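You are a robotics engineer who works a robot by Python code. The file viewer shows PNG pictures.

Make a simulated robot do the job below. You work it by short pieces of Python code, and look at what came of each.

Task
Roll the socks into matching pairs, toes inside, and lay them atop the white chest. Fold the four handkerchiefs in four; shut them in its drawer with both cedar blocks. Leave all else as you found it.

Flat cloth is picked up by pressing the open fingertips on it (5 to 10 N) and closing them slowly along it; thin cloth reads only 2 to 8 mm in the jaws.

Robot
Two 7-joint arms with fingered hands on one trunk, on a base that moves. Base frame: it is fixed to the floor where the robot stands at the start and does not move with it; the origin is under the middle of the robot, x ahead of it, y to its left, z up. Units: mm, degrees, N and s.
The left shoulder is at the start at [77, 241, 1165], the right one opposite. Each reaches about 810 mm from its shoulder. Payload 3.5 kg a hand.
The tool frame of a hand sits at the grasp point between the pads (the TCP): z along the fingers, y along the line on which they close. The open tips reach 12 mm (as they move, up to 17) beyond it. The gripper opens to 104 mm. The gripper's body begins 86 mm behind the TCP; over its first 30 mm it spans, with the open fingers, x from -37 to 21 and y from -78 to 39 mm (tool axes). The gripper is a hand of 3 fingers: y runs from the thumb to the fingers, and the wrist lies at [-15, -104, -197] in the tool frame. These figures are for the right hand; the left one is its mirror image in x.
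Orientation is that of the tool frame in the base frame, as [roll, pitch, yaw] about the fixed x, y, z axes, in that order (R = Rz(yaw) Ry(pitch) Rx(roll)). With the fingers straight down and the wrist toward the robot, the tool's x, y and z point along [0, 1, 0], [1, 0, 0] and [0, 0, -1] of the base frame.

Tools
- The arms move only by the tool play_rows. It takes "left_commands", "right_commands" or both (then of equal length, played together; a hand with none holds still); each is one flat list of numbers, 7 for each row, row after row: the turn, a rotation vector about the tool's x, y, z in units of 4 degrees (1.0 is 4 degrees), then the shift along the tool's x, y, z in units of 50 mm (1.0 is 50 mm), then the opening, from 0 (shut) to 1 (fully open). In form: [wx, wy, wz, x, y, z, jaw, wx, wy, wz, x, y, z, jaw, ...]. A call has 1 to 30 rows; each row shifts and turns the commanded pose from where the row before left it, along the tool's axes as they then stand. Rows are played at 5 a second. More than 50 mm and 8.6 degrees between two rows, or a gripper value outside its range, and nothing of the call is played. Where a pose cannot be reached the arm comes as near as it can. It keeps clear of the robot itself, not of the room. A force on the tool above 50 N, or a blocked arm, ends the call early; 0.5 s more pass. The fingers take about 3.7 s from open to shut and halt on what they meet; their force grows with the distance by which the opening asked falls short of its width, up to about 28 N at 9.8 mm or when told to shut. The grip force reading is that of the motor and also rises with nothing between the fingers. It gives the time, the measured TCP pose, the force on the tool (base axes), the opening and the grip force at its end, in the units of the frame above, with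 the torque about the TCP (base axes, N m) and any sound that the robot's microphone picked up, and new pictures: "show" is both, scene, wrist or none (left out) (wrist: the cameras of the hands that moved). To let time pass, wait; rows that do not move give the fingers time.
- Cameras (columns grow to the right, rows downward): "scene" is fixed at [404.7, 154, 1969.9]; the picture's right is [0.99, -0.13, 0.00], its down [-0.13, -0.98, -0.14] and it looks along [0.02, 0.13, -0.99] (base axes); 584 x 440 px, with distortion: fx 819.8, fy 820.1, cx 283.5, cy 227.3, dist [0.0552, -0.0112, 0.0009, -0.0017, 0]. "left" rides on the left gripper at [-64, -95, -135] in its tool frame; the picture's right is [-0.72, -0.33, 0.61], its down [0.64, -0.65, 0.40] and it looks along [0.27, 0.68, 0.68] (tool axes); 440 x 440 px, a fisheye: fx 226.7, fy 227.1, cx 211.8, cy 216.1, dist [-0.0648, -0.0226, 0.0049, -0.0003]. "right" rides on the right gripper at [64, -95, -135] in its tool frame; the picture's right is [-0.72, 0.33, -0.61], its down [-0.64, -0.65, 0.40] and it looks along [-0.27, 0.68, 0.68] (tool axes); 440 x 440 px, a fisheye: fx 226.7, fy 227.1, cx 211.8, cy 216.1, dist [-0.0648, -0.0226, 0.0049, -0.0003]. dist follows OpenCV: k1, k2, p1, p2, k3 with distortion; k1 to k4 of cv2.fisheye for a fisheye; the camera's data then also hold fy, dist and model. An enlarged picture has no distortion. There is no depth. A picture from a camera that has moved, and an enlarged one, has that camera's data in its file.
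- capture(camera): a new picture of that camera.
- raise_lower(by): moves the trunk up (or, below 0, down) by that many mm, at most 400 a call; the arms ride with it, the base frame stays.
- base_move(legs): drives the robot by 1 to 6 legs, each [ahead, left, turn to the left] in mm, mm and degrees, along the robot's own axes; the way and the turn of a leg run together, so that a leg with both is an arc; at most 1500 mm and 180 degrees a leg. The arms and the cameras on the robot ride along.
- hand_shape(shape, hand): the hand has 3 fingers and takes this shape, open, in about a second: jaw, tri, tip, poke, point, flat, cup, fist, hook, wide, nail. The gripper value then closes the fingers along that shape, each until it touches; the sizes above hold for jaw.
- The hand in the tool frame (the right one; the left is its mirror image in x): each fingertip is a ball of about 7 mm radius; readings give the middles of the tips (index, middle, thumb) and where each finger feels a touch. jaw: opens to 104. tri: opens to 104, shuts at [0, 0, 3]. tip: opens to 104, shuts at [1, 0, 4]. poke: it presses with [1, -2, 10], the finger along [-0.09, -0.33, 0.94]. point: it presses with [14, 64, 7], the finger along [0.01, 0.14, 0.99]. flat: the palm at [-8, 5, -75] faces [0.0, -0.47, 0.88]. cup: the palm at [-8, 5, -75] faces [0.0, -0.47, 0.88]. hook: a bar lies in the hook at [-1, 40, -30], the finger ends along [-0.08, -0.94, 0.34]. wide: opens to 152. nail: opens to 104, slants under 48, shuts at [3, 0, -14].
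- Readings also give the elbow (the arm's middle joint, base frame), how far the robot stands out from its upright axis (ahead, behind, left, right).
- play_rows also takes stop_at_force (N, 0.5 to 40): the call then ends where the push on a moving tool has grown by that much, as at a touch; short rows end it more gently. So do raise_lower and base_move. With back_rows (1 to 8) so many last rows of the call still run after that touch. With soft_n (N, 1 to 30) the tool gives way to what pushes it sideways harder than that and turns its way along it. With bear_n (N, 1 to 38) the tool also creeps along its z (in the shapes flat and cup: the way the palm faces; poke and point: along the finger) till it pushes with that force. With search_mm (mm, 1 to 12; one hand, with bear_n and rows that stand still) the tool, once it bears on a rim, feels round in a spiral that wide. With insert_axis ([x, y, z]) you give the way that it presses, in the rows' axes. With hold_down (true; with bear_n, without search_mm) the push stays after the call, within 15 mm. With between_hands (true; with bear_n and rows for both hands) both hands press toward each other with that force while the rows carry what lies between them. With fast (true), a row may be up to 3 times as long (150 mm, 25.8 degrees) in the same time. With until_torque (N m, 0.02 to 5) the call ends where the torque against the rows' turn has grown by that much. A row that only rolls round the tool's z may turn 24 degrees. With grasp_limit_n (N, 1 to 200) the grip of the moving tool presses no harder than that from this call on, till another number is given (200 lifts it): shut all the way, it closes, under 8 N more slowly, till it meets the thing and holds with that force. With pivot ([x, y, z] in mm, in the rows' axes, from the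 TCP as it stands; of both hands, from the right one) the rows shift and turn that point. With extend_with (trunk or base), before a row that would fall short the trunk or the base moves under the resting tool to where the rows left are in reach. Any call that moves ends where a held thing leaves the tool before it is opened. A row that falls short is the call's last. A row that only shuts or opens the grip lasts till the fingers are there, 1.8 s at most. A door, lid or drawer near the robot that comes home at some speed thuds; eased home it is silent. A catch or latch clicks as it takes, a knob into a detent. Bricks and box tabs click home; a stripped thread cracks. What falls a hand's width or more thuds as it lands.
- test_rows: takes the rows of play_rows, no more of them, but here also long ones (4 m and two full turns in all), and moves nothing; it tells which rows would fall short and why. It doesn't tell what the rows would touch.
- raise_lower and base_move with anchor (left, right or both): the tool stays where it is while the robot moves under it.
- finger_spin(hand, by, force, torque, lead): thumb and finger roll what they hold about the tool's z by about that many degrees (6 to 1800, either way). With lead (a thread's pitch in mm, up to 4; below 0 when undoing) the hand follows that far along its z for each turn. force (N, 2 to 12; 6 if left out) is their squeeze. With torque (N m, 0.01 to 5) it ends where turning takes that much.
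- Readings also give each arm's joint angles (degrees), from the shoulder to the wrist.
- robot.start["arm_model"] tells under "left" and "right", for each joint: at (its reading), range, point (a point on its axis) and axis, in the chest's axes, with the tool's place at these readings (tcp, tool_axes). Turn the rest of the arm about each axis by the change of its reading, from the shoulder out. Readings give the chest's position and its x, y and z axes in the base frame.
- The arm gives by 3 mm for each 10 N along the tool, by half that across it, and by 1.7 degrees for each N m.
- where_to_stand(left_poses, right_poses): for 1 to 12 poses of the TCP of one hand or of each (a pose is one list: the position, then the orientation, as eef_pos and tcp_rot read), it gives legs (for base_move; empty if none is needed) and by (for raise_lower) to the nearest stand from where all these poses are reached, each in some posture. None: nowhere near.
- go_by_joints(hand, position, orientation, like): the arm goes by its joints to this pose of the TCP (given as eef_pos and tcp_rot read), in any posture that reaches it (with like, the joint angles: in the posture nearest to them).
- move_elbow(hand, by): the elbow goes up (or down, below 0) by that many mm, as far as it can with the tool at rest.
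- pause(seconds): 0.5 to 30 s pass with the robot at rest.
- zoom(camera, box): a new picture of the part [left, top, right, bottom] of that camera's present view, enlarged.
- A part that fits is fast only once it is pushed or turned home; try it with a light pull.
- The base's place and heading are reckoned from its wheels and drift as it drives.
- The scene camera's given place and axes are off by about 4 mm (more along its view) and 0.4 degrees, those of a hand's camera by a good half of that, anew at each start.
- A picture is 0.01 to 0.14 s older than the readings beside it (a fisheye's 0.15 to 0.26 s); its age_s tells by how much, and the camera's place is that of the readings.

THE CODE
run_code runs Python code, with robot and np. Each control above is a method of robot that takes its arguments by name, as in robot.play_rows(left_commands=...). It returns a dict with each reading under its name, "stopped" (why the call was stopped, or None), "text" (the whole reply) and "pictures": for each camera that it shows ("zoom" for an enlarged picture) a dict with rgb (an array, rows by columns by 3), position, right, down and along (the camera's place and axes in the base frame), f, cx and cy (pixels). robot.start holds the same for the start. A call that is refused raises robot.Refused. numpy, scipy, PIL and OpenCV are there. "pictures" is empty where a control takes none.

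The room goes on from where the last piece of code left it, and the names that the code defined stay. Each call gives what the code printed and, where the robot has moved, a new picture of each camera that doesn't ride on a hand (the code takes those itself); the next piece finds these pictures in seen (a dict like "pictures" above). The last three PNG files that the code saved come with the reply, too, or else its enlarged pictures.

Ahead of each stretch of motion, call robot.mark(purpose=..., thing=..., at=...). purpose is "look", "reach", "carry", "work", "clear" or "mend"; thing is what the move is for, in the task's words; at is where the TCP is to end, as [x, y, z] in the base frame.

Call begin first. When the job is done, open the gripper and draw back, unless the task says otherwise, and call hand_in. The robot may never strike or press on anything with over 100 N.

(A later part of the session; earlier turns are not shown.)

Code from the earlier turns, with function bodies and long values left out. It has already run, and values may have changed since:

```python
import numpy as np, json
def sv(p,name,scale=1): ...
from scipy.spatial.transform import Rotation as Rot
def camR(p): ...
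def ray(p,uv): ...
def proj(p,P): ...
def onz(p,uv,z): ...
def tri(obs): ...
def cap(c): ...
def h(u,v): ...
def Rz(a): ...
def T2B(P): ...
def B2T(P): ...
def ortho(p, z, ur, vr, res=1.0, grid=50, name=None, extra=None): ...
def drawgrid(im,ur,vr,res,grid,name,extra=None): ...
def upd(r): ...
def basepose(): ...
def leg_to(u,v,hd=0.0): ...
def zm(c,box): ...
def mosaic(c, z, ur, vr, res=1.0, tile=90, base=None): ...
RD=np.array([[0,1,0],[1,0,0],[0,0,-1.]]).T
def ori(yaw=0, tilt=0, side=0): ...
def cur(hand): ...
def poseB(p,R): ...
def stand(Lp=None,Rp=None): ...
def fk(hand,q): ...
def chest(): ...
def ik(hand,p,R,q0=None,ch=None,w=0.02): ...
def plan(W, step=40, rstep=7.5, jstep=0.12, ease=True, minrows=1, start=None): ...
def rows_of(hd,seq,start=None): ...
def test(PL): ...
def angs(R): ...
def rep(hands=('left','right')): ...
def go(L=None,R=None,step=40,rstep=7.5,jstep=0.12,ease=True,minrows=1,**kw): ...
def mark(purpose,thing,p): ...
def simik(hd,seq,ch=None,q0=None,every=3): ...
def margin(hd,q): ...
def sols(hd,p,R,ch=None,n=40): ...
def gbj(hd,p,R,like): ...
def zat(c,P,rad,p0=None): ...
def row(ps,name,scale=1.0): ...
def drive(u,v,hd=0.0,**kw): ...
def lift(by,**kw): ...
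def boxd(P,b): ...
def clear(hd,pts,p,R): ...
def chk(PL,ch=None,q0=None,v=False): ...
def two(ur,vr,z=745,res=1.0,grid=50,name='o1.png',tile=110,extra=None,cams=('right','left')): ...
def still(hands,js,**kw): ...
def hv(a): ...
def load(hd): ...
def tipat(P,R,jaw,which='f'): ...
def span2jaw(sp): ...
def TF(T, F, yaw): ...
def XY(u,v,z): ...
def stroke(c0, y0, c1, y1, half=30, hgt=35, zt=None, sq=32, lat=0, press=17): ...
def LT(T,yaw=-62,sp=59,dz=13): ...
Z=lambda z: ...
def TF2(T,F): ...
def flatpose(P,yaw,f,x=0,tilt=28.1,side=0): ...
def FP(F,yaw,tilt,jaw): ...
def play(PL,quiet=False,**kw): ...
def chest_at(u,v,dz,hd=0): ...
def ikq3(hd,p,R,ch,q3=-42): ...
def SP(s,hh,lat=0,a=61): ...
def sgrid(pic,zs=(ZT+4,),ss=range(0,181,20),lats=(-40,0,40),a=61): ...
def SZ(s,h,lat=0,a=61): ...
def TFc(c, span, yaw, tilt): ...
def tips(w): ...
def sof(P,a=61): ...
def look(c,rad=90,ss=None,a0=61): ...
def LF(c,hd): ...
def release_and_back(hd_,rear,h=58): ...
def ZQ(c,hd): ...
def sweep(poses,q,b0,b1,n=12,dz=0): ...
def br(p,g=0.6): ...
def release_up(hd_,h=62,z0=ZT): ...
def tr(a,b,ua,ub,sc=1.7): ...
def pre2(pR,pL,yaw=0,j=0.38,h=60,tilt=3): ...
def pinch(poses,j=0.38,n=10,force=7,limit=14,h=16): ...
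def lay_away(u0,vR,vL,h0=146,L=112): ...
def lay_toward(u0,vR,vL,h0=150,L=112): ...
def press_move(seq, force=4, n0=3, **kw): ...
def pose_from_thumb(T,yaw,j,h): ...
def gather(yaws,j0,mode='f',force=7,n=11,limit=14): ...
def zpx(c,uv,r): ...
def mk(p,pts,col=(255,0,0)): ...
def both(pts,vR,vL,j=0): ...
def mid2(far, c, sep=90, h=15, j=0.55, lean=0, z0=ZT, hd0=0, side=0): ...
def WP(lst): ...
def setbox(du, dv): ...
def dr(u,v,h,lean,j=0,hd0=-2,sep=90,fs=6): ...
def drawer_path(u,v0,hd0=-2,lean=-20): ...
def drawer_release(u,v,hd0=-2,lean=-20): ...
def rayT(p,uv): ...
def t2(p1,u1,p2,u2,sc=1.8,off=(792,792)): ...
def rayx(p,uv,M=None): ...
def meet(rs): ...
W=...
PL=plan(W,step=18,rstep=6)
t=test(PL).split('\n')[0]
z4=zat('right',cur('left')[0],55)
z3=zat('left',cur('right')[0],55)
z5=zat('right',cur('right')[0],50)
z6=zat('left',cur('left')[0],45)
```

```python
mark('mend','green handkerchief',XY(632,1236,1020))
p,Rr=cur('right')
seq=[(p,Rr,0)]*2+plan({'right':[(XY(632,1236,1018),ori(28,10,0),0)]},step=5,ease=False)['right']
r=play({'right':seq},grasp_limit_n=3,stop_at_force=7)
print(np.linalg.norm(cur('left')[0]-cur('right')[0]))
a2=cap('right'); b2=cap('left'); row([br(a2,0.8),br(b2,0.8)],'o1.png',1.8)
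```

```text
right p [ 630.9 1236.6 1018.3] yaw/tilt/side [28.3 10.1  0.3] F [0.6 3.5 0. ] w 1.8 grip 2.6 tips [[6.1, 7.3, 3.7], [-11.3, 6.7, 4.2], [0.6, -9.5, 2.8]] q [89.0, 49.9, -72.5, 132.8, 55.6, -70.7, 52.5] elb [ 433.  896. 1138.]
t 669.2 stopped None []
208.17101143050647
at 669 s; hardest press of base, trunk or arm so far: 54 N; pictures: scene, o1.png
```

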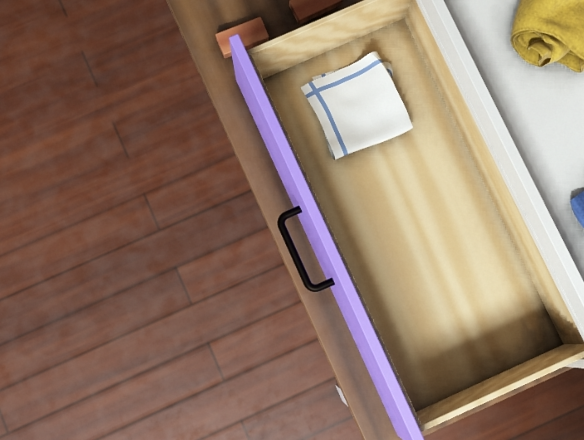

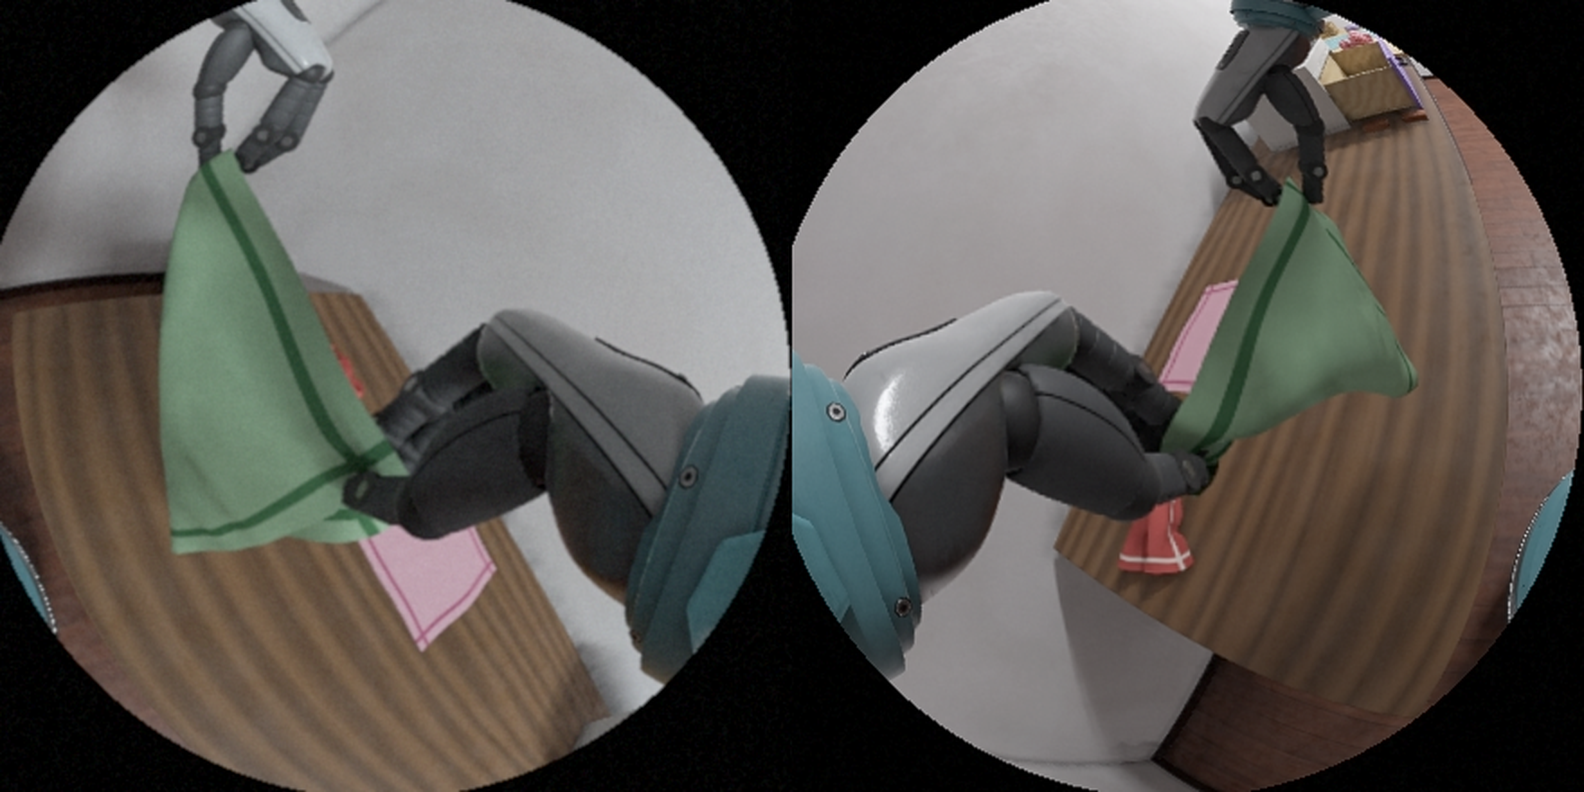

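```python
z5=zat('right',cur('right')[0],50); z3=zat('left',cur('right')[0],55); row([br(z5,0.7),br(z3,0.55)],'o1.png',1.8)
upd(robot.pause(seconds=0.5)); rep()
```

```text
left p [ 633.6 1444.3 1030.6] yaw/tilt/side [-45.   10.1  -0.3] F [-0.2 -3.1  0.3] w 1.0 grip 13.9 tips [[-5.7, 9.7, 3.4], [11.2, 7.3, 2.9], [1.1, -3.5, 1.0]] q [105.4, 55.8, -88.0, 132.8, 66.1, -56.2, 45.6] elb [ 478. 1823. 1189.]
right p [ 631.1 1236.5 1018.3] yaw/tilt/side [28.2 10.1  0.2] F [ 0.8  3.7 -0.1] w 1.8 grip 2.9 tips [[6.1, 7.3, 3.7], [-11.3, 6.7, 4.2], [0.6, -9.5, 2.8]] q [89.0, 49.8, -72.5, 132.8, 55.7, -70.8, 52.5] elb [ 433.  896. 1138.]
t 669.9 stopped None []
at 670 s; hardest press of base, trunk or arm so far: 54 N; pictures: scene, o1.png
```

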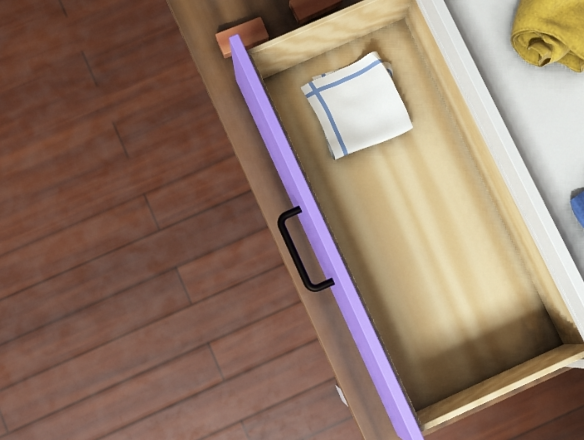

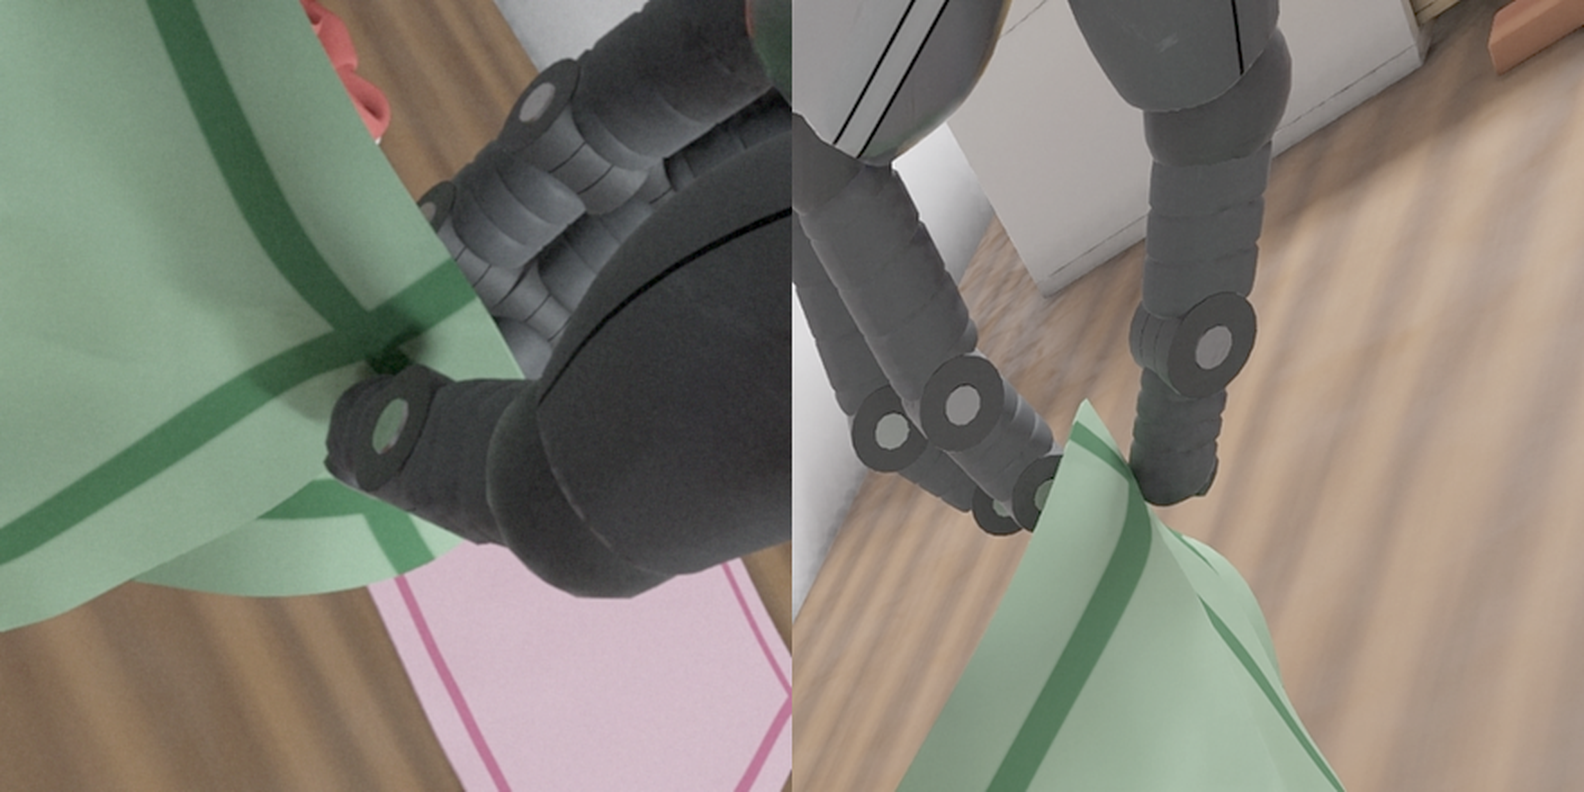

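```python
p,Rr=cur('right')
seq=[(p,Rr,0)]*3+[(p+XY(0,-2.5*i,0),Rr,0) for i in (1,2,2)]
r=play({'right':seq},grasp_limit_n=1.2)
z6=zat('right',cur('right')[0],50); row([br(z5,0.7),br(z6,0.7)],'o1.png',1.8)
```

```text
right p [ 631.5 1230.9 1018.3] yaw/tilt/side [28.3 10.1  0.3] F [0.3 2.3 0.6] w 2.4 grip 1.4 tips [[6.1, 7.3, 3.7], [-10.8, 5.9, 2.4], [-0.2, -10.1, 3.8]] q [88.9, 51.0, -72.3, 132.8, 56.2, -70.1, 51.6] elb [ 429.  892. 1138.]
t 671.2 stopped None []
at 671 s; hardest press of base, trunk or arm so far: 54 N; pictures: scene, o1.png
```

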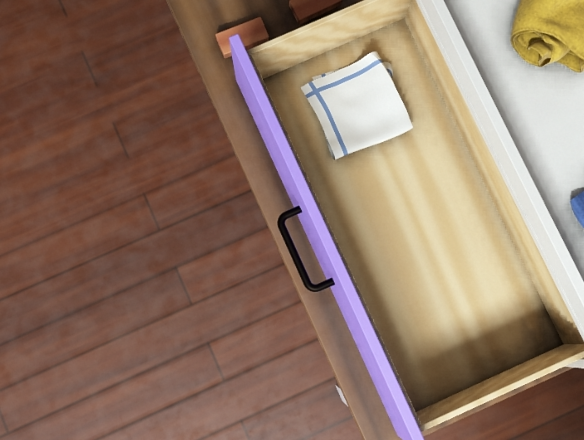

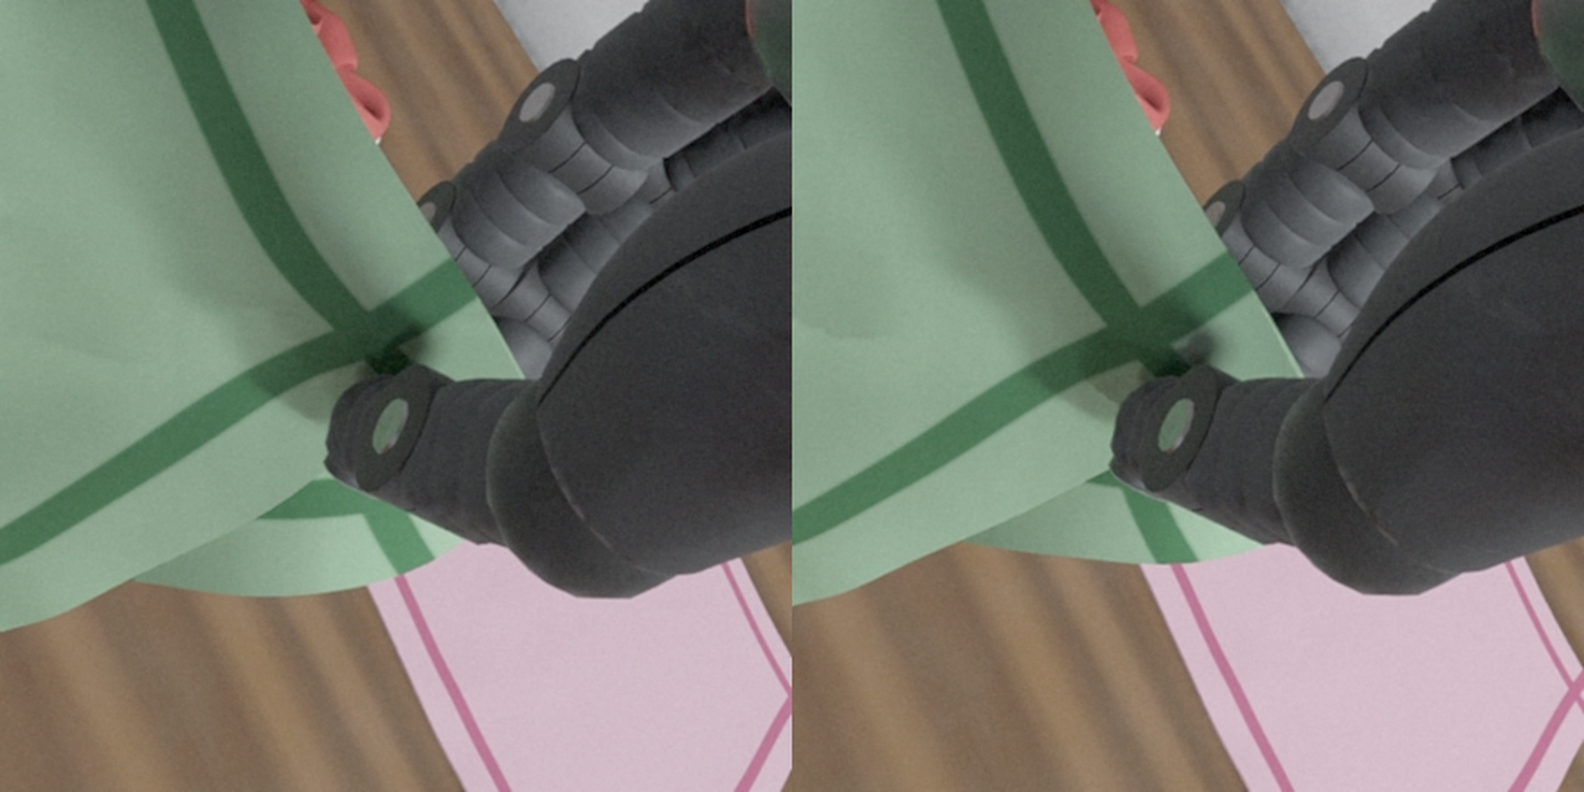

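```python
p,Rr=cur('right')
seq=[(p+XY(0,-2.5*i,0),Rr,0) for i in (1,2,3,4,4)]
r=play({'right':seq})
z5=z6; z6=zat('right',cur('right')[0],50); a2=cap('right'); row([br(a2,0.7),br(z6,0.7)],'o1.png',1.8)
print(np.linalg.norm(cur('left')[0]-cur('right')[0]))
```

```text
right p [ 631.8 1220.8 1018.1] yaw/tilt/side [28.2 10.   0.2] F [-0.2  0.9  0.1] w 0.0 grip 0.1 tips [[5.7, 4.6, 4.3], [-11.1, 4.8, 3.8], [0.1, -9.0, 2.9]] q [88.5, 53.0, -71.9, 132.9, 57.2, -69.0, 50.0] elb [ 420.  887. 1138.]
t 672.4 stopped stopped in row 5 (right hand): the held thing left the tool; the commanded pose is now the measured one []
225.03975204394442
at 673 s; hardest press of base, trunk or arm so far: 54 N; pictures: scene, o1.png
```

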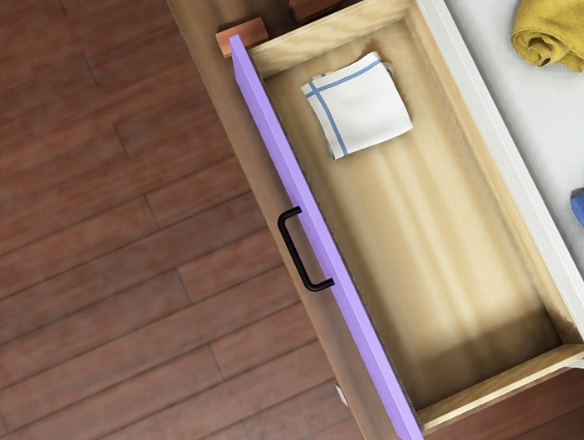

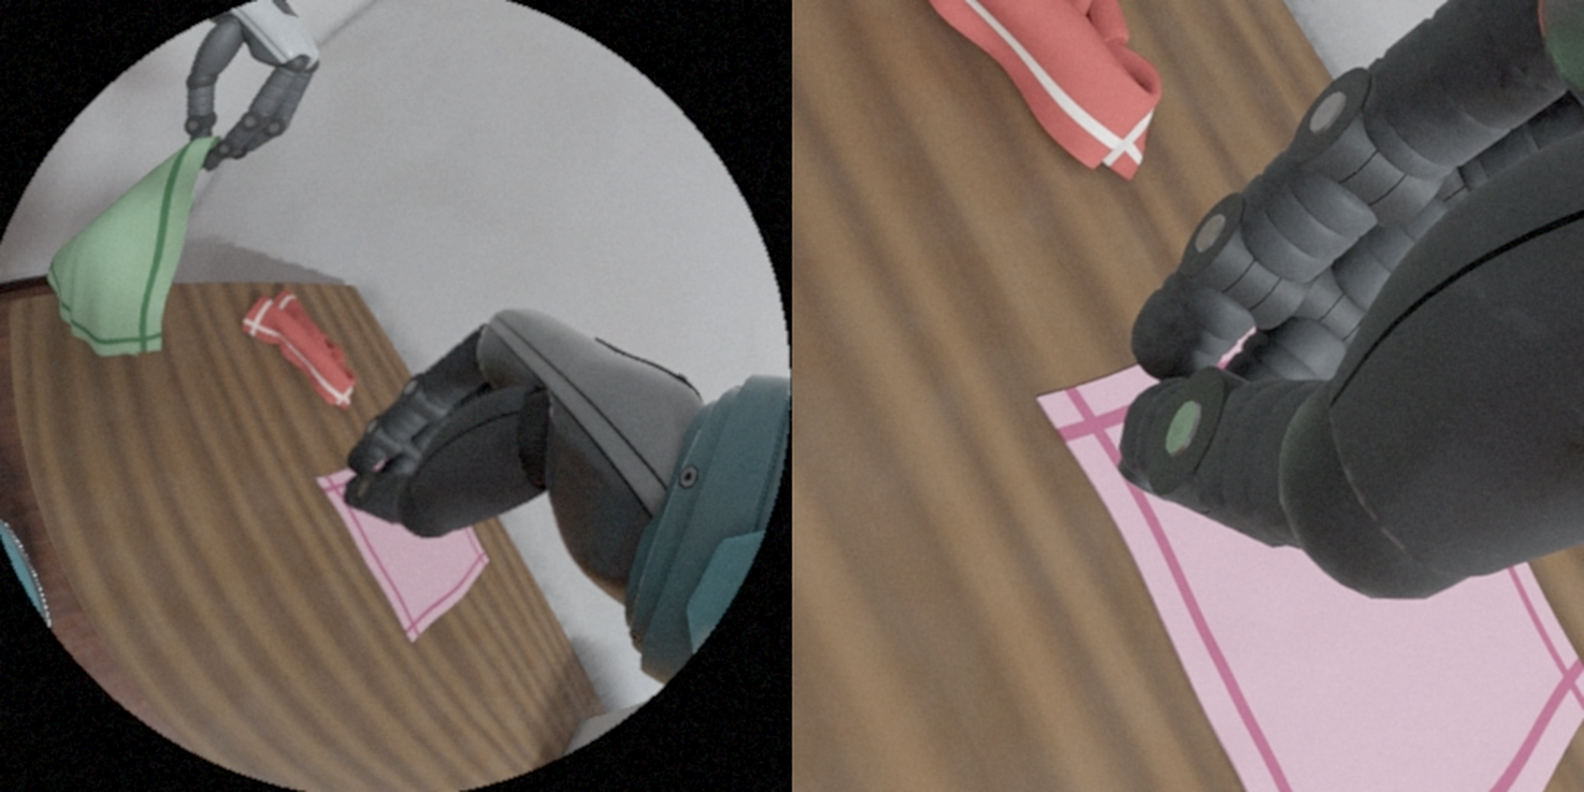

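```python
upd(robot.pause(seconds=2.5))
z1=zat('right',XY(625,1445,880),130); z2=zat('left',XY(625,1445,860),110); row([br(z1,0.7),br(z2,0.7)],'o1.png',1.8)
```

```text
at 678 s; hardest press of base, trunk or arm so far: 54 N; pictures: scene, o1.png
```

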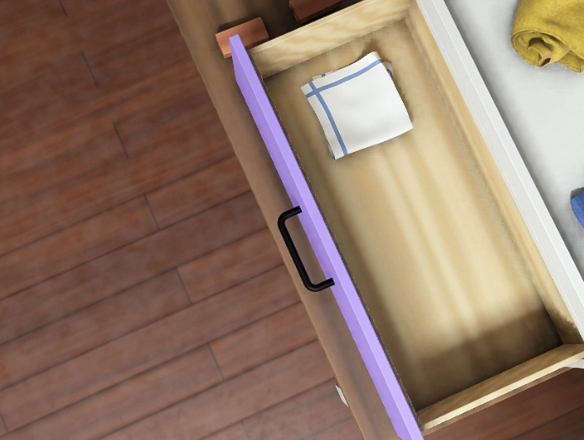

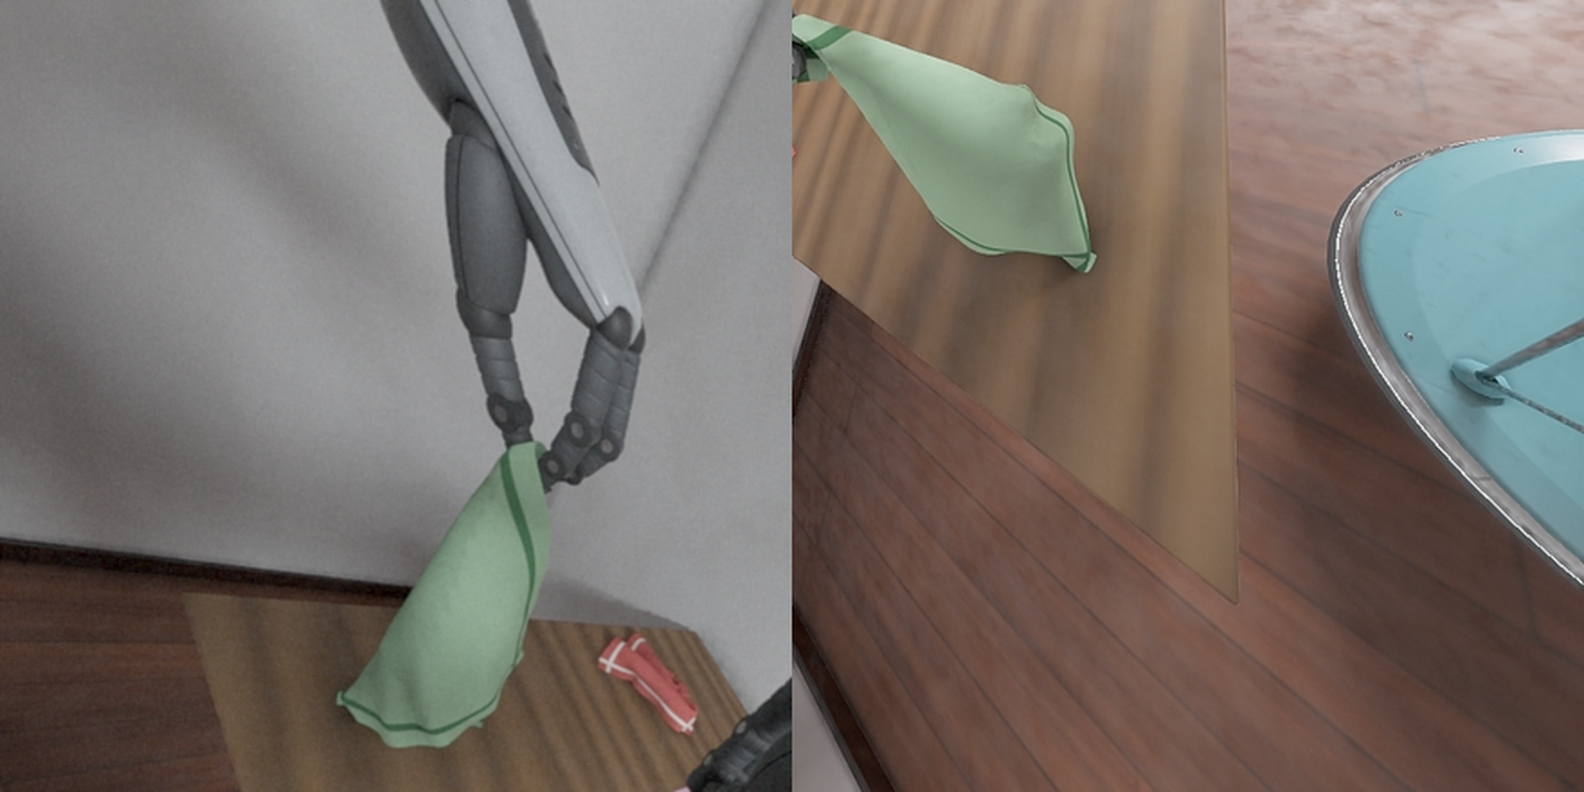

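```python
for y,s in ((-90,45),(-110,30),(-110,45),(-125,30),(-125,45)):
  for z in (1075,):
    W={'left':[(XY(680,1400,z),ori(y,0,s),0)],'right':[(XY(700,1260,900),ori(30,0,44),0.3)]}
    PL=plan(W,step=20,rstep=6,jstep=0.06); print(y,s); chk(PL); print(test(PL).split('\n')[0])
```

```text
-90 45
left rows 12 ikerr 0.0 jmargin 11 clear ('hand-table', 337, 0) q [114.  45. -94. 129.  58. -50.  -1.] elb [ 509. 1781. 1226.]
right rows 12 ikerr 0.0 jmargin 13 clear ('hand-table', 182, 11) q [ 67.  39. -65.  84. 106. -50.   5.] elb [ 441.  940. 1043.]
every row is in reach
-110 30
left rows 14 ikerr 0.0 jmargin 12 clear ('hand-table', 336, 0) q [106.  44. -82. 109. 104. -55. -51.] elb [ 518. 1775. 1198.]
right rows 14 ikerr 0.0 jmargin 13 clear ('hand-table', 182, 13) q [ 67.  39. -65.  84. 106. -49.   5.] elb [ 441.  940. 1043.]
every row is in reach
-110 45
left rows 15 ikerr 0.0 jmargin 11 clear ('hand-table', 336, 0) q [110.  50. -90. 121.  89. -38. -46.] elb [ 495. 1803. 1205.]
right rows 15 ikerr 0.0 jmargin 13 clear ('hand-table', 182, 14) q [ 67.  39. -66.  84. 106. -49.   5.] elb [ 441.  940. 1043.]
every row is in reach
-125 30
left rows 16 ikerr 0.0 jmargin 12 clear ('hand-table', 336, 0) q [101.  41. -76. 101. 116. -63. -74.] elb [ 527. 1764. 1181.]
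right rows 16 ikerr 0.0 jmargin 12 clear ('hand-table', 182, 15) q [ 67.  39. -66.  84. 106. -49.   5.] elb [ 441.  940. 1043.]
every row is in reach
-125 45
left rows 17 ikerr 0.0 jmargin 11 clear ('hand-table', 336, 0) q [100.  50. -79. 112. 112. -47. -79.] elb [ 501. 1800. 1174.]
right rows 17 ikerr 0.0 jmargin 12 clear ('hand-table', 182, 16) q [ 67.  39. -66.  84. 106. -49.   5.] elb [ 441.  940. 1043.]
every row is in reach
at 682 s; hardest press of base, trunk or arm so far: 54 N; pictures: scene
```

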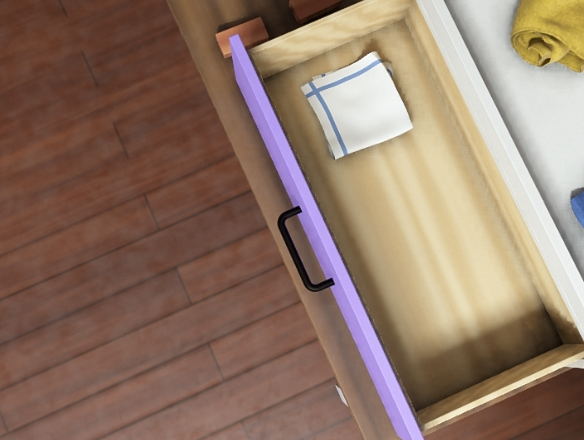

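```python
W={'left':[(XY(680,1400,1082),ori(-105,0,48),0)],'right':[(XY(690,1250,905),ori(25,0,44),0.32)]}
PL=plan(W,step=20,rstep=6,jstep=0.06); t=test(PL).split('\n')[0]; print(t)
if t.startswith('every'):
    mark('mend','green handkerchief',XY(690,1250,905)); play(PL,grasp_limit_n=14)
    upd(robot.pause(seconds=2.0))
    a2=cap('right'); b2=cap('left'); row([br(a2,0.8),br(b2,0.8)],'o1.png',1.8)
```

```text
every row is in reach
left p [ 680.3 1400.  1081.9] yaw/tilt/side [-105.3   -0.2   48.1] F [-0.9  1.8 -0.7] w 1.0 grip 14.1 tips [[-6.1, 8.4, 3.8], [11.2, 7.3, 2.9], [1.3, -2.2, 0.9]] q [112.8, 50.6, -93.7, 125.1, 75.5, -37.1, -31.0] elb [ 492. 1803. 1216.]
right p [ 689.7 1250.5  904.7] yaw/tilt/side [24.8 -0.1 43.8] F [-0.1 -1.9 -1.3] w 32.5 grip 0.0 tips [[5.5, 23.8, 4.1], [-11.1, 23.7, 3.7], [0.6, -23.9, 3.5]] q [66.5, 44.3, -67.3, 91.8, 101.8, -43.7, 14.1] elb [ 424.  919. 1050.]
t 687.4 stopped None []
at 690 s; hardest press of base, trunk or arm so far: 54 N; pictures: scene, o1.png
```

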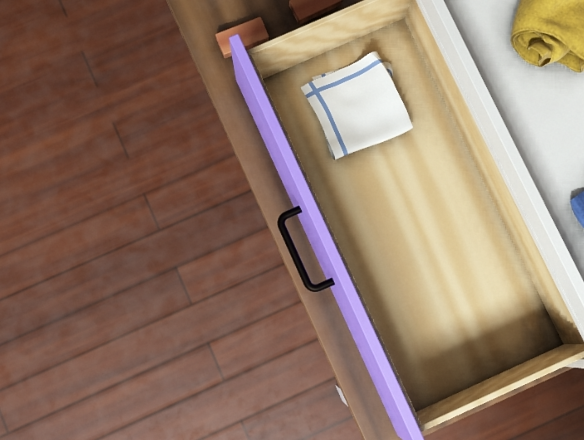

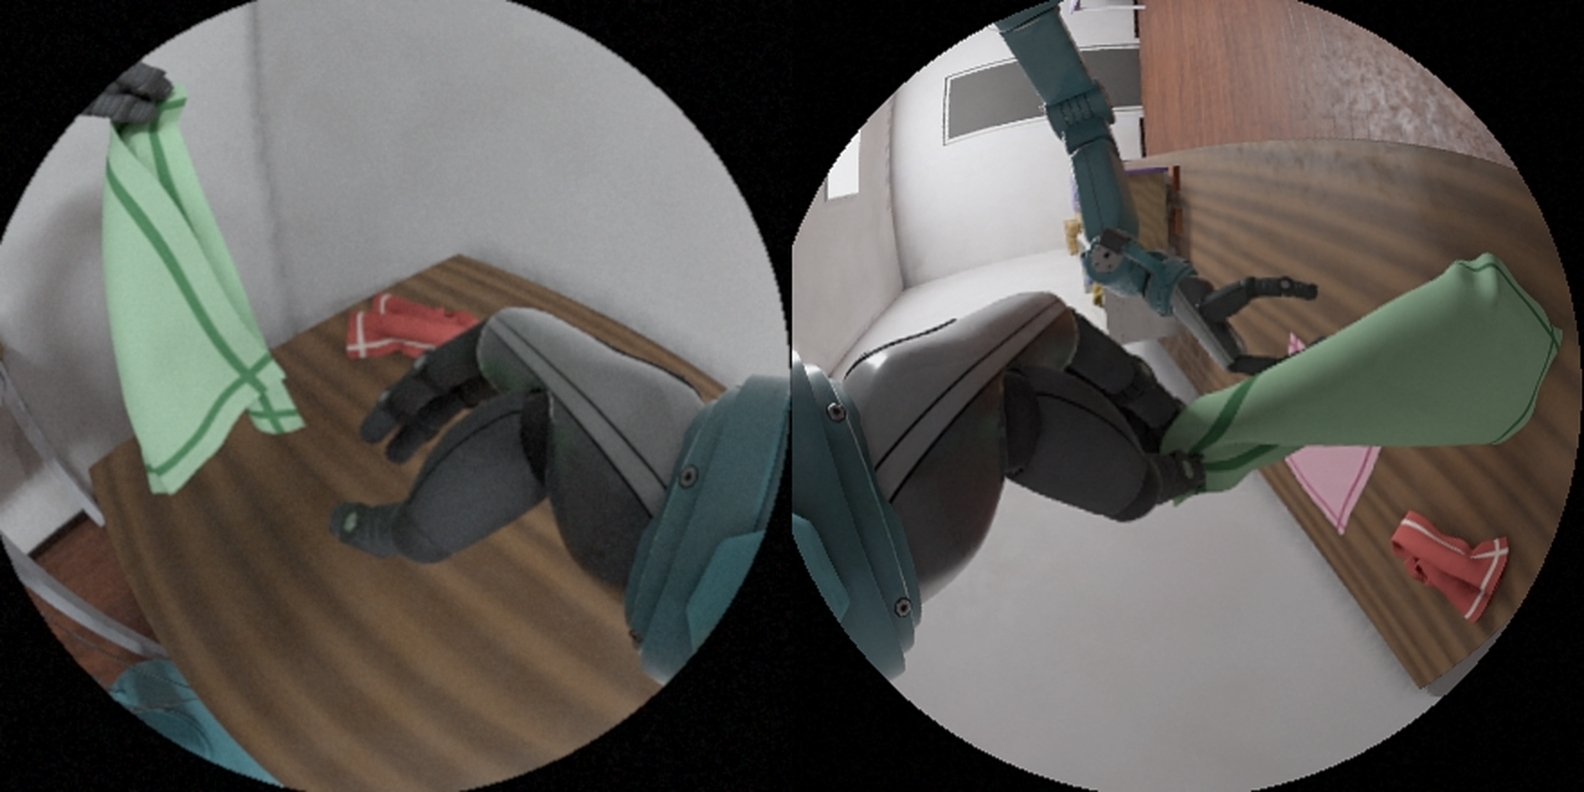

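```python
z1=zpx('right',(245/1.8,390/1.8),42); z2=zpx('right',(165/1.8,170/1.8),55); row([br(z1,0.9),br(z2,0.9)],'o1.png',1.8)
pl=cur('left')[0]
for nm,uv,L in (('A cross',(249,378),(190,200,210)),('B cross',(270,415),(200,210,220)),('B tip',(304,426),(228,238,248))):
    o,d=rayx(a2,np.array(uv)/1.8)
    ts=np.arange(150,400,0.5); X=o+ts[:,None]*d; D=np.linalg.norm(X-pl,axis=1); i0=D.argmin()
    print(nm,[X[i0+np.abs(D[i0:]-l).argmin()].round(0) for l in L])
```

```text
A cross [array([ 690., 1354.,  898.]), array([ 696., 1370.,  885.]), array([ 701., 1384.,  873.])]
B cross [array([ 680., 1315.,  901.]), array([ 687., 1333.,  883.]), array([ 692., 1347.,  869.])]
B tip [array([ 702., 1323.,  868.]), array([ 708., 1335.,  855.]), array([ 713., 1346.,  842.])]
at 691 s; hardest press of base, trunk or arm so far: 54 N; pictures: o1.png
```

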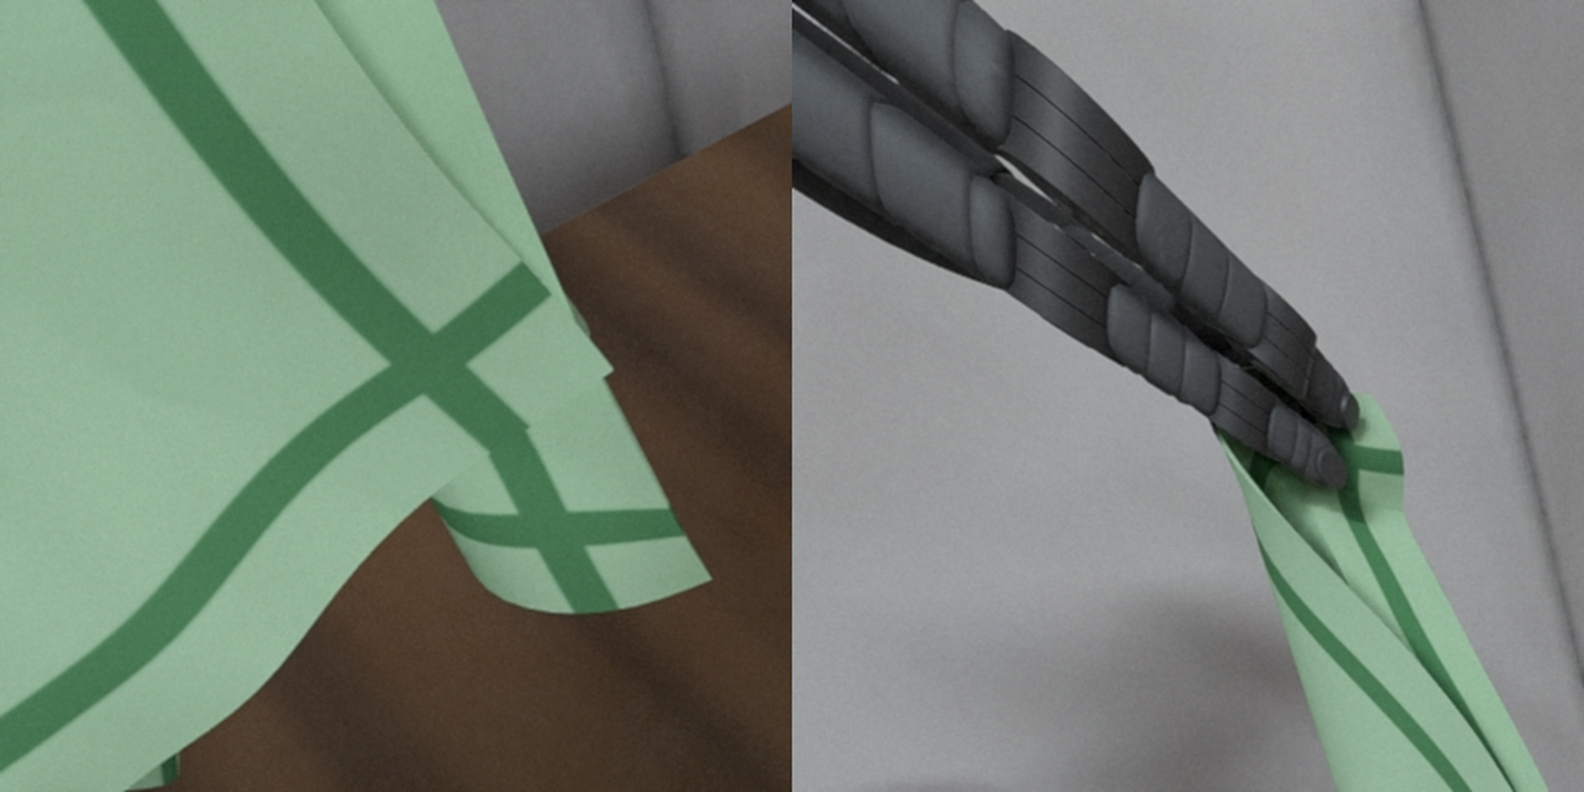

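```python
def ori2(yaw,tilt,side): return Rz(np.radians(yaw))@Rot.from_euler('y',-tilt,degrees=True).as_matrix()@Rot.from_euler('x',side,degrees=True).as_matrix()@RD
for y,t,s in ((-105,40,40),(-105,55,40),(-115,45,35),(-115,60,35)):
    W={'left':[(XY(660,1410,1090),ori2(y,t,s),0)]}
    PL=plan(W,step=20,rstep=6,jstep=0.06); print(y,t,s); chk(PL); print(test(PL).split('\n')[0])
```

```text
-105 40 40
left rows 8 ikerr 0.0 jmargin 19 clear ('cam-table', 307, 7) q [ 76.  63. -67. 123. 127. -17. -74.] elb [ 442. 1848. 1114.]
every row is in reach
-105 55 40
left rows 11 ikerr 0.0 jmargin 19 clear ('cam-table', 278, 10) q [ 48.  56. -43. 121. 141. -19. -91.] elb [ 420. 1833. 1037.]
every row is in reach
-115 45 35
left rows 10 ikerr 0.0 jmargin 15 clear ('cam-table', 305, 9) q [ 71.  56. -59. 109. 149. -38. -93.] elb [ 459. 1827. 1090.]
every row is in reach
-115 60 35
left rows 13 ikerr 0.0 jmargin 4 clear ('cam-table', 275, 12) q [  55.   52.  -48.  107.  160.  -40. -102.] elb [ 445. 1816. 1040.]
every row is in reach
at 691 s; hardest press of base, trunk or arm so far: 54 N; pictures: scene
```

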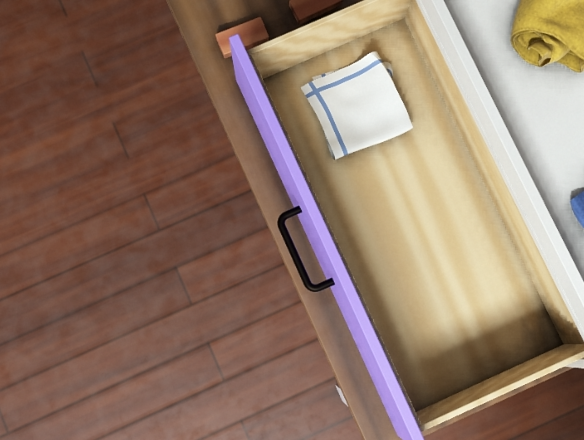

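```python
PL=plan({'left':[(XY(660,1410,1090),ori2(-105,48,40),0)]},step=20,rstep=6)
play(PL); upd(robot.pause(seconds=1.5))
a2=cap('right'); b2=cap('left'); row([br(a2,0.8),br(b2,0.8)],'o1.png',1.8)
```

```text
left p [ 659.6 1410.  1090.2] yaw/tilt/side [-72.9  55.5  25. ] F [-0.8  1.5 -1.6] w 0.7 grip 14.1 tips [[-6.1, 8.4, 3.8], [12.0, 5.9, 2.1], [1.0, -3.1, 2.2]] q [61.4, 60.4, -54.7, 122.1, 138.0, -17.0, -85.7] elb [ 431. 1845. 1077.]
t 693.3 stopped None []
at 695 s; hardest press of base, trunk or arm so far: 54 N; pictures: scene, o1.png
```

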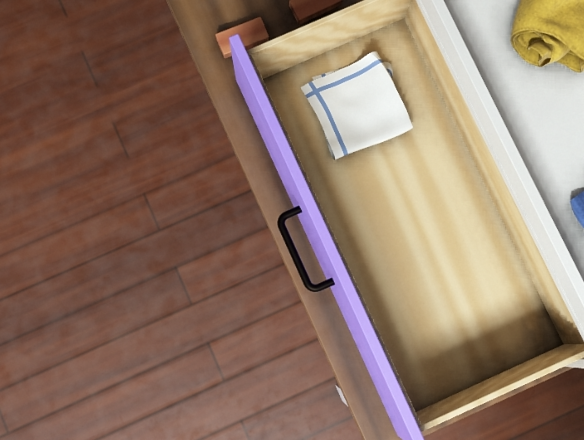

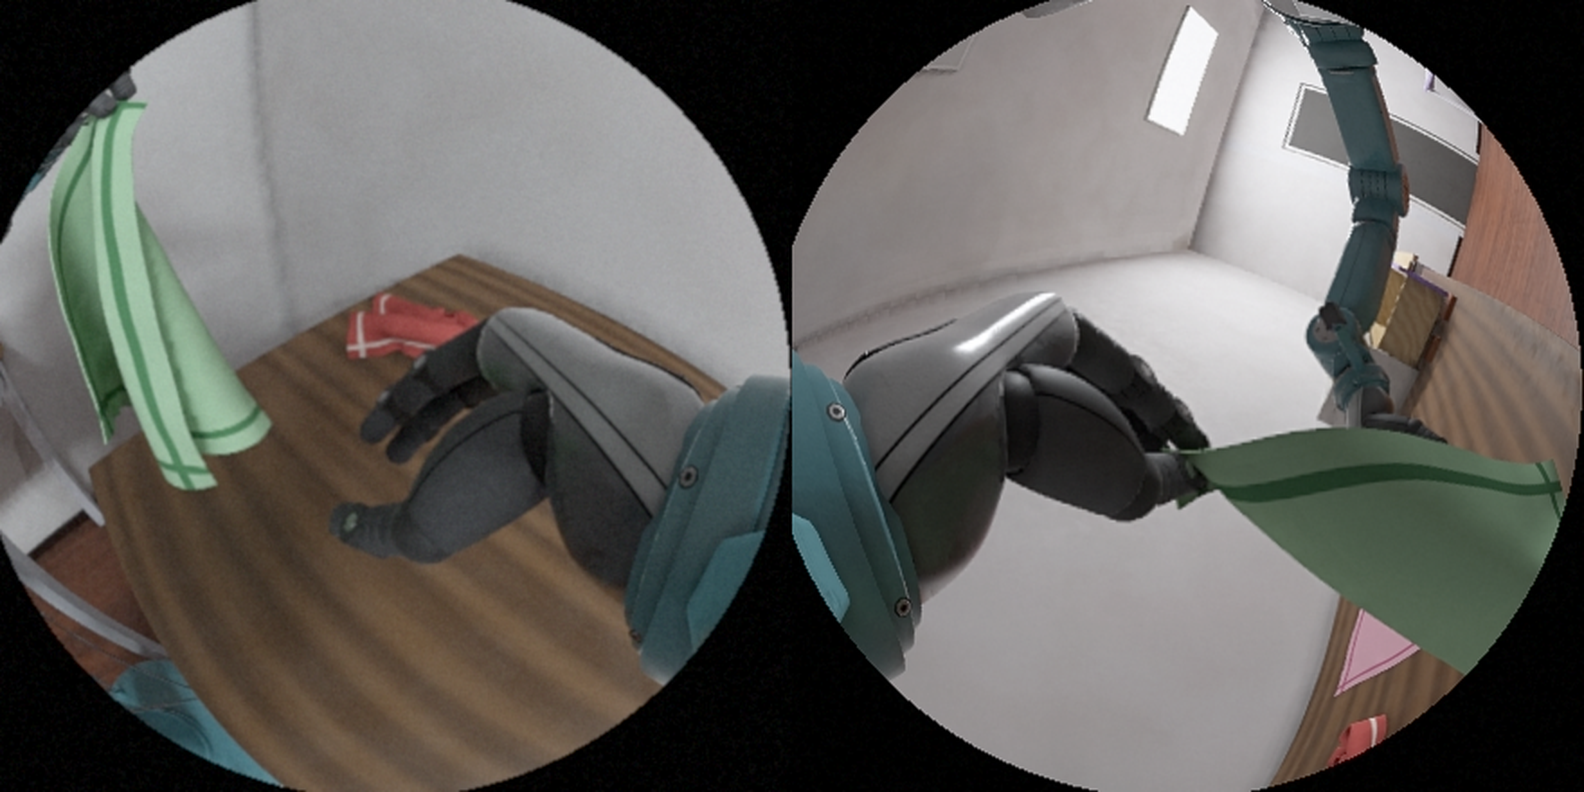

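```python
z1=zpx('right',(130/1.8,410/1.8),45); z2=zpx('left',(405,480/1.8),32); row([br(z1,0.9),br(z2,0.7)],'o1.png',1.8)
print(tr(a2,b2,(105,443),(1553,462),1.8))
```

```text
(array([ 587., 1374.,  904.]), array([2.7, 2.7]))
at 697 s; hardest press of base, trunk or arm so far: 54 N; pictures: o1.png
```

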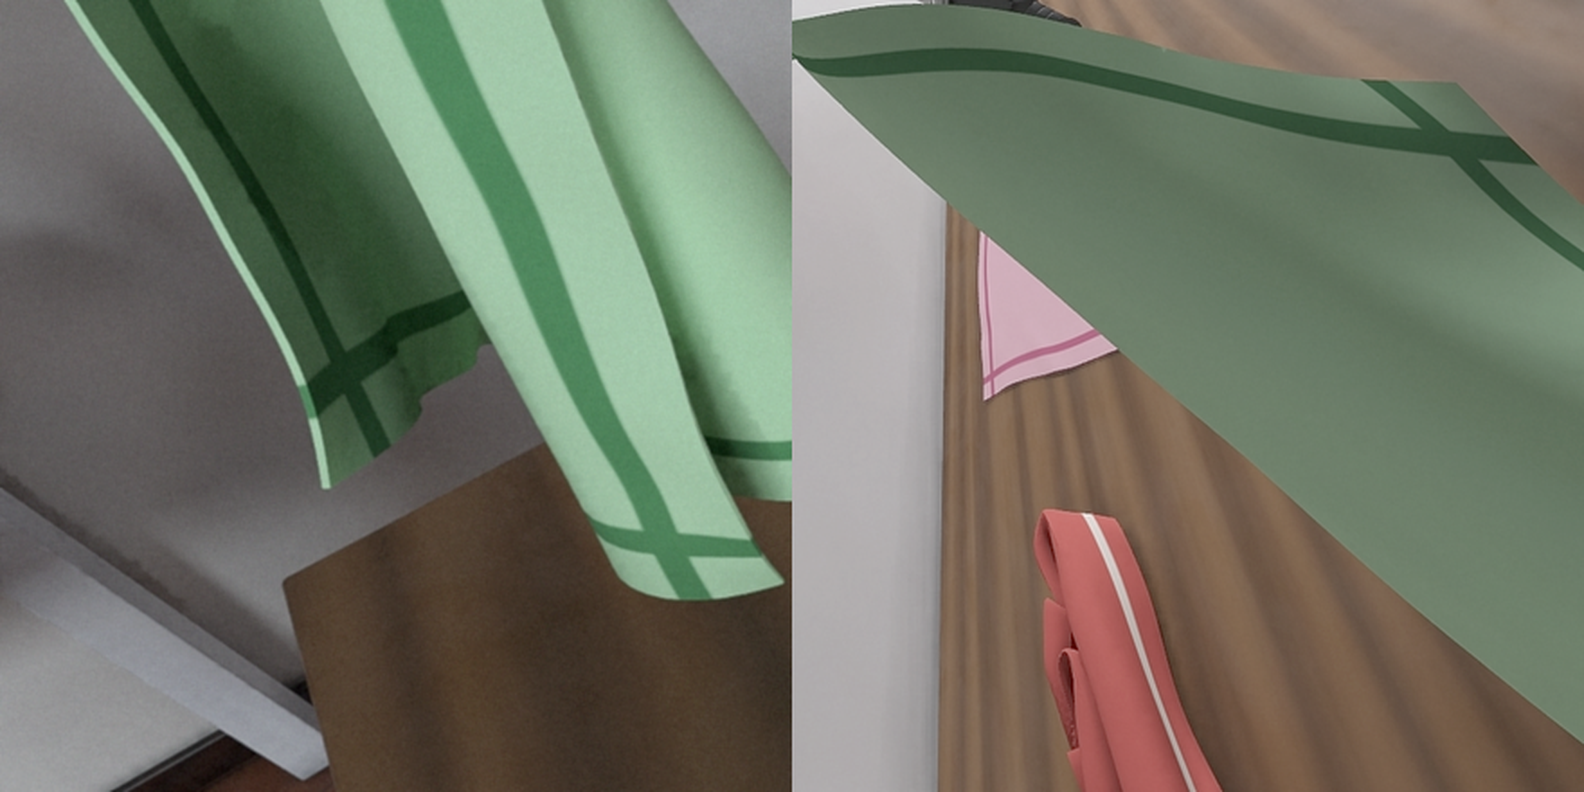

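```python
for nm,u1,u2 in (('tip',(326,488),(1457,83)),('cross',(345,373),(1449,142)),('s side',(308,400),(1375,80)),('s hem',(382,452),(1523,151))):
    print(nm,tr(z1,z2,u1,u2,1.8))
pl=cur('left')[0]
for nm,uv,L in (('B cross',(668,545),(212,220)),('B tip',(783,582),(238,248))):
    o,d=rayx(z1,np.array(uv)/1.8)
    ts=np.arange(120,400,0.5); X=o+ts[:,None]*d; D=np.linalg.norm(X-pl,axis=1); i0=D.argmin()
    print(nm,[X[i0+np.abs(D[i0:]-l).argmin()].round(0) for l in L])
```

```text
tip (array([ 580., 1382.,  904.]), array([2.4, 2.4]))
cross (array([ 592., 1401.,  912.]), array([2.5, 2.5]))
s side (array([ 587., 1386.,  920.]), array([2.5, 2.5]))
s hem (array([ 588., 1395.,  896.]), array([2.4, 2.4]))
B cross [array([ 622., 1321.,  902.]), array([ 621., 1337.,  886.])]
B tip [array([ 634., 1328.,  868.]), array([ 635., 1341.,  853.])]
at 697 s; hardest press of base, trunk or arm so far: 54 N; pictures: none, as the robot has not moved
```

```python
P=XY(591,1400,912)
for y,s in ((-15,50),(-25,50),(-25,40),(-15,40)):
    R=ori(y,0,s); hd=hv(y+90)
    PL=plan({'right':[(XY(610,1270,905),ori(y/2+8,0,s),0.3),(P-50*hd+XY(0,0,0),R,0.3),(P,R,0.3)]},step=25,rstep=7); print(y,s); chk(PL); print(test(PL).split('\n')[0])
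```

```text
-15 50
right rows 11 ikerr 0.0 jmargin 6 clear ('fore-table', 139, 10) q [ 32.  20. -59. 131.  -2. -74. 100.] elb [ 357. 1038.  904.]
every row is in reach
-25 50
right rows 12 ikerr 0.0 jmargin 3 clear ('fore-table', 137, 11) q [ 28.  13. -61. 131. -15. -82. 104.] elb [ 342. 1071.  889.]
every row is in reach
-25 40
right rows 12 ikerr 0.0 jmargin 3 clear ('fore-table', 135, 11) q [ 43.  13. -70. 129.  -5. -97. 109.] elb [ 409. 1072.  925.]
every row is in reach
-15 40
right rows 11 ikerr 0.0 jmargin 6 clear ('fore-table', 145, 10) q [ 46.  18. -68. 130.   4. -87. 104.] elb [ 414. 1042.  937.]
every row is in reach
at 697 s; hardest press of base, trunk or arm so far: 54 N; pictures: scene
```

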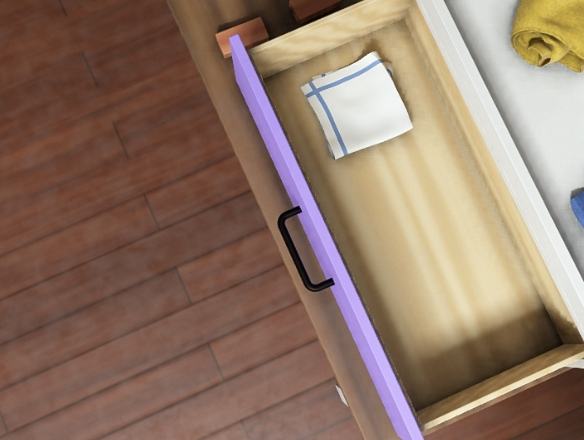

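```python
R=ori(-16,0,48); hd=hv(70)
PL=plan({'right':[(XY(600,1275,905),ori(0,0,47),0.3),(P-55*hd,R,0.3)]},step=25,rstep=7); chk(PL)
mark('reach','green handkerchief',P); play(PL)
z1=zat('right',P,60); z2=zat('left',P,60); row([br(z1,0.8),br(z2,0.7)],'o1.png',1.8)
```

```text
right rows 8 ikerr 0.0 jmargin 5 clear ('fore-table', 160, 7) q [ 31.  30. -58. 139.   1. -75. 102.] elb [340. 987. 918.]
right p [ 572.6 1347.6  912.1] yaw/tilt/side [-15.9  -0.1  48. ] F [-0.3 -2.8 -0.6] w 31.8 grip 0.1 tips [[6.4, 23.0, 3.4], [-10.9, 23.5, 4.4], [-0.1, -22.7, 2.8]] q [39.0, 33.9, -65.7, 139.3, 1.7, -74.3, 110.3] elb [367. 968. 943.]
t 698.9 stopped None []
at 699 s; hardest press of base, trunk or arm so far: 54 N; pictures: scene, o1.png
```

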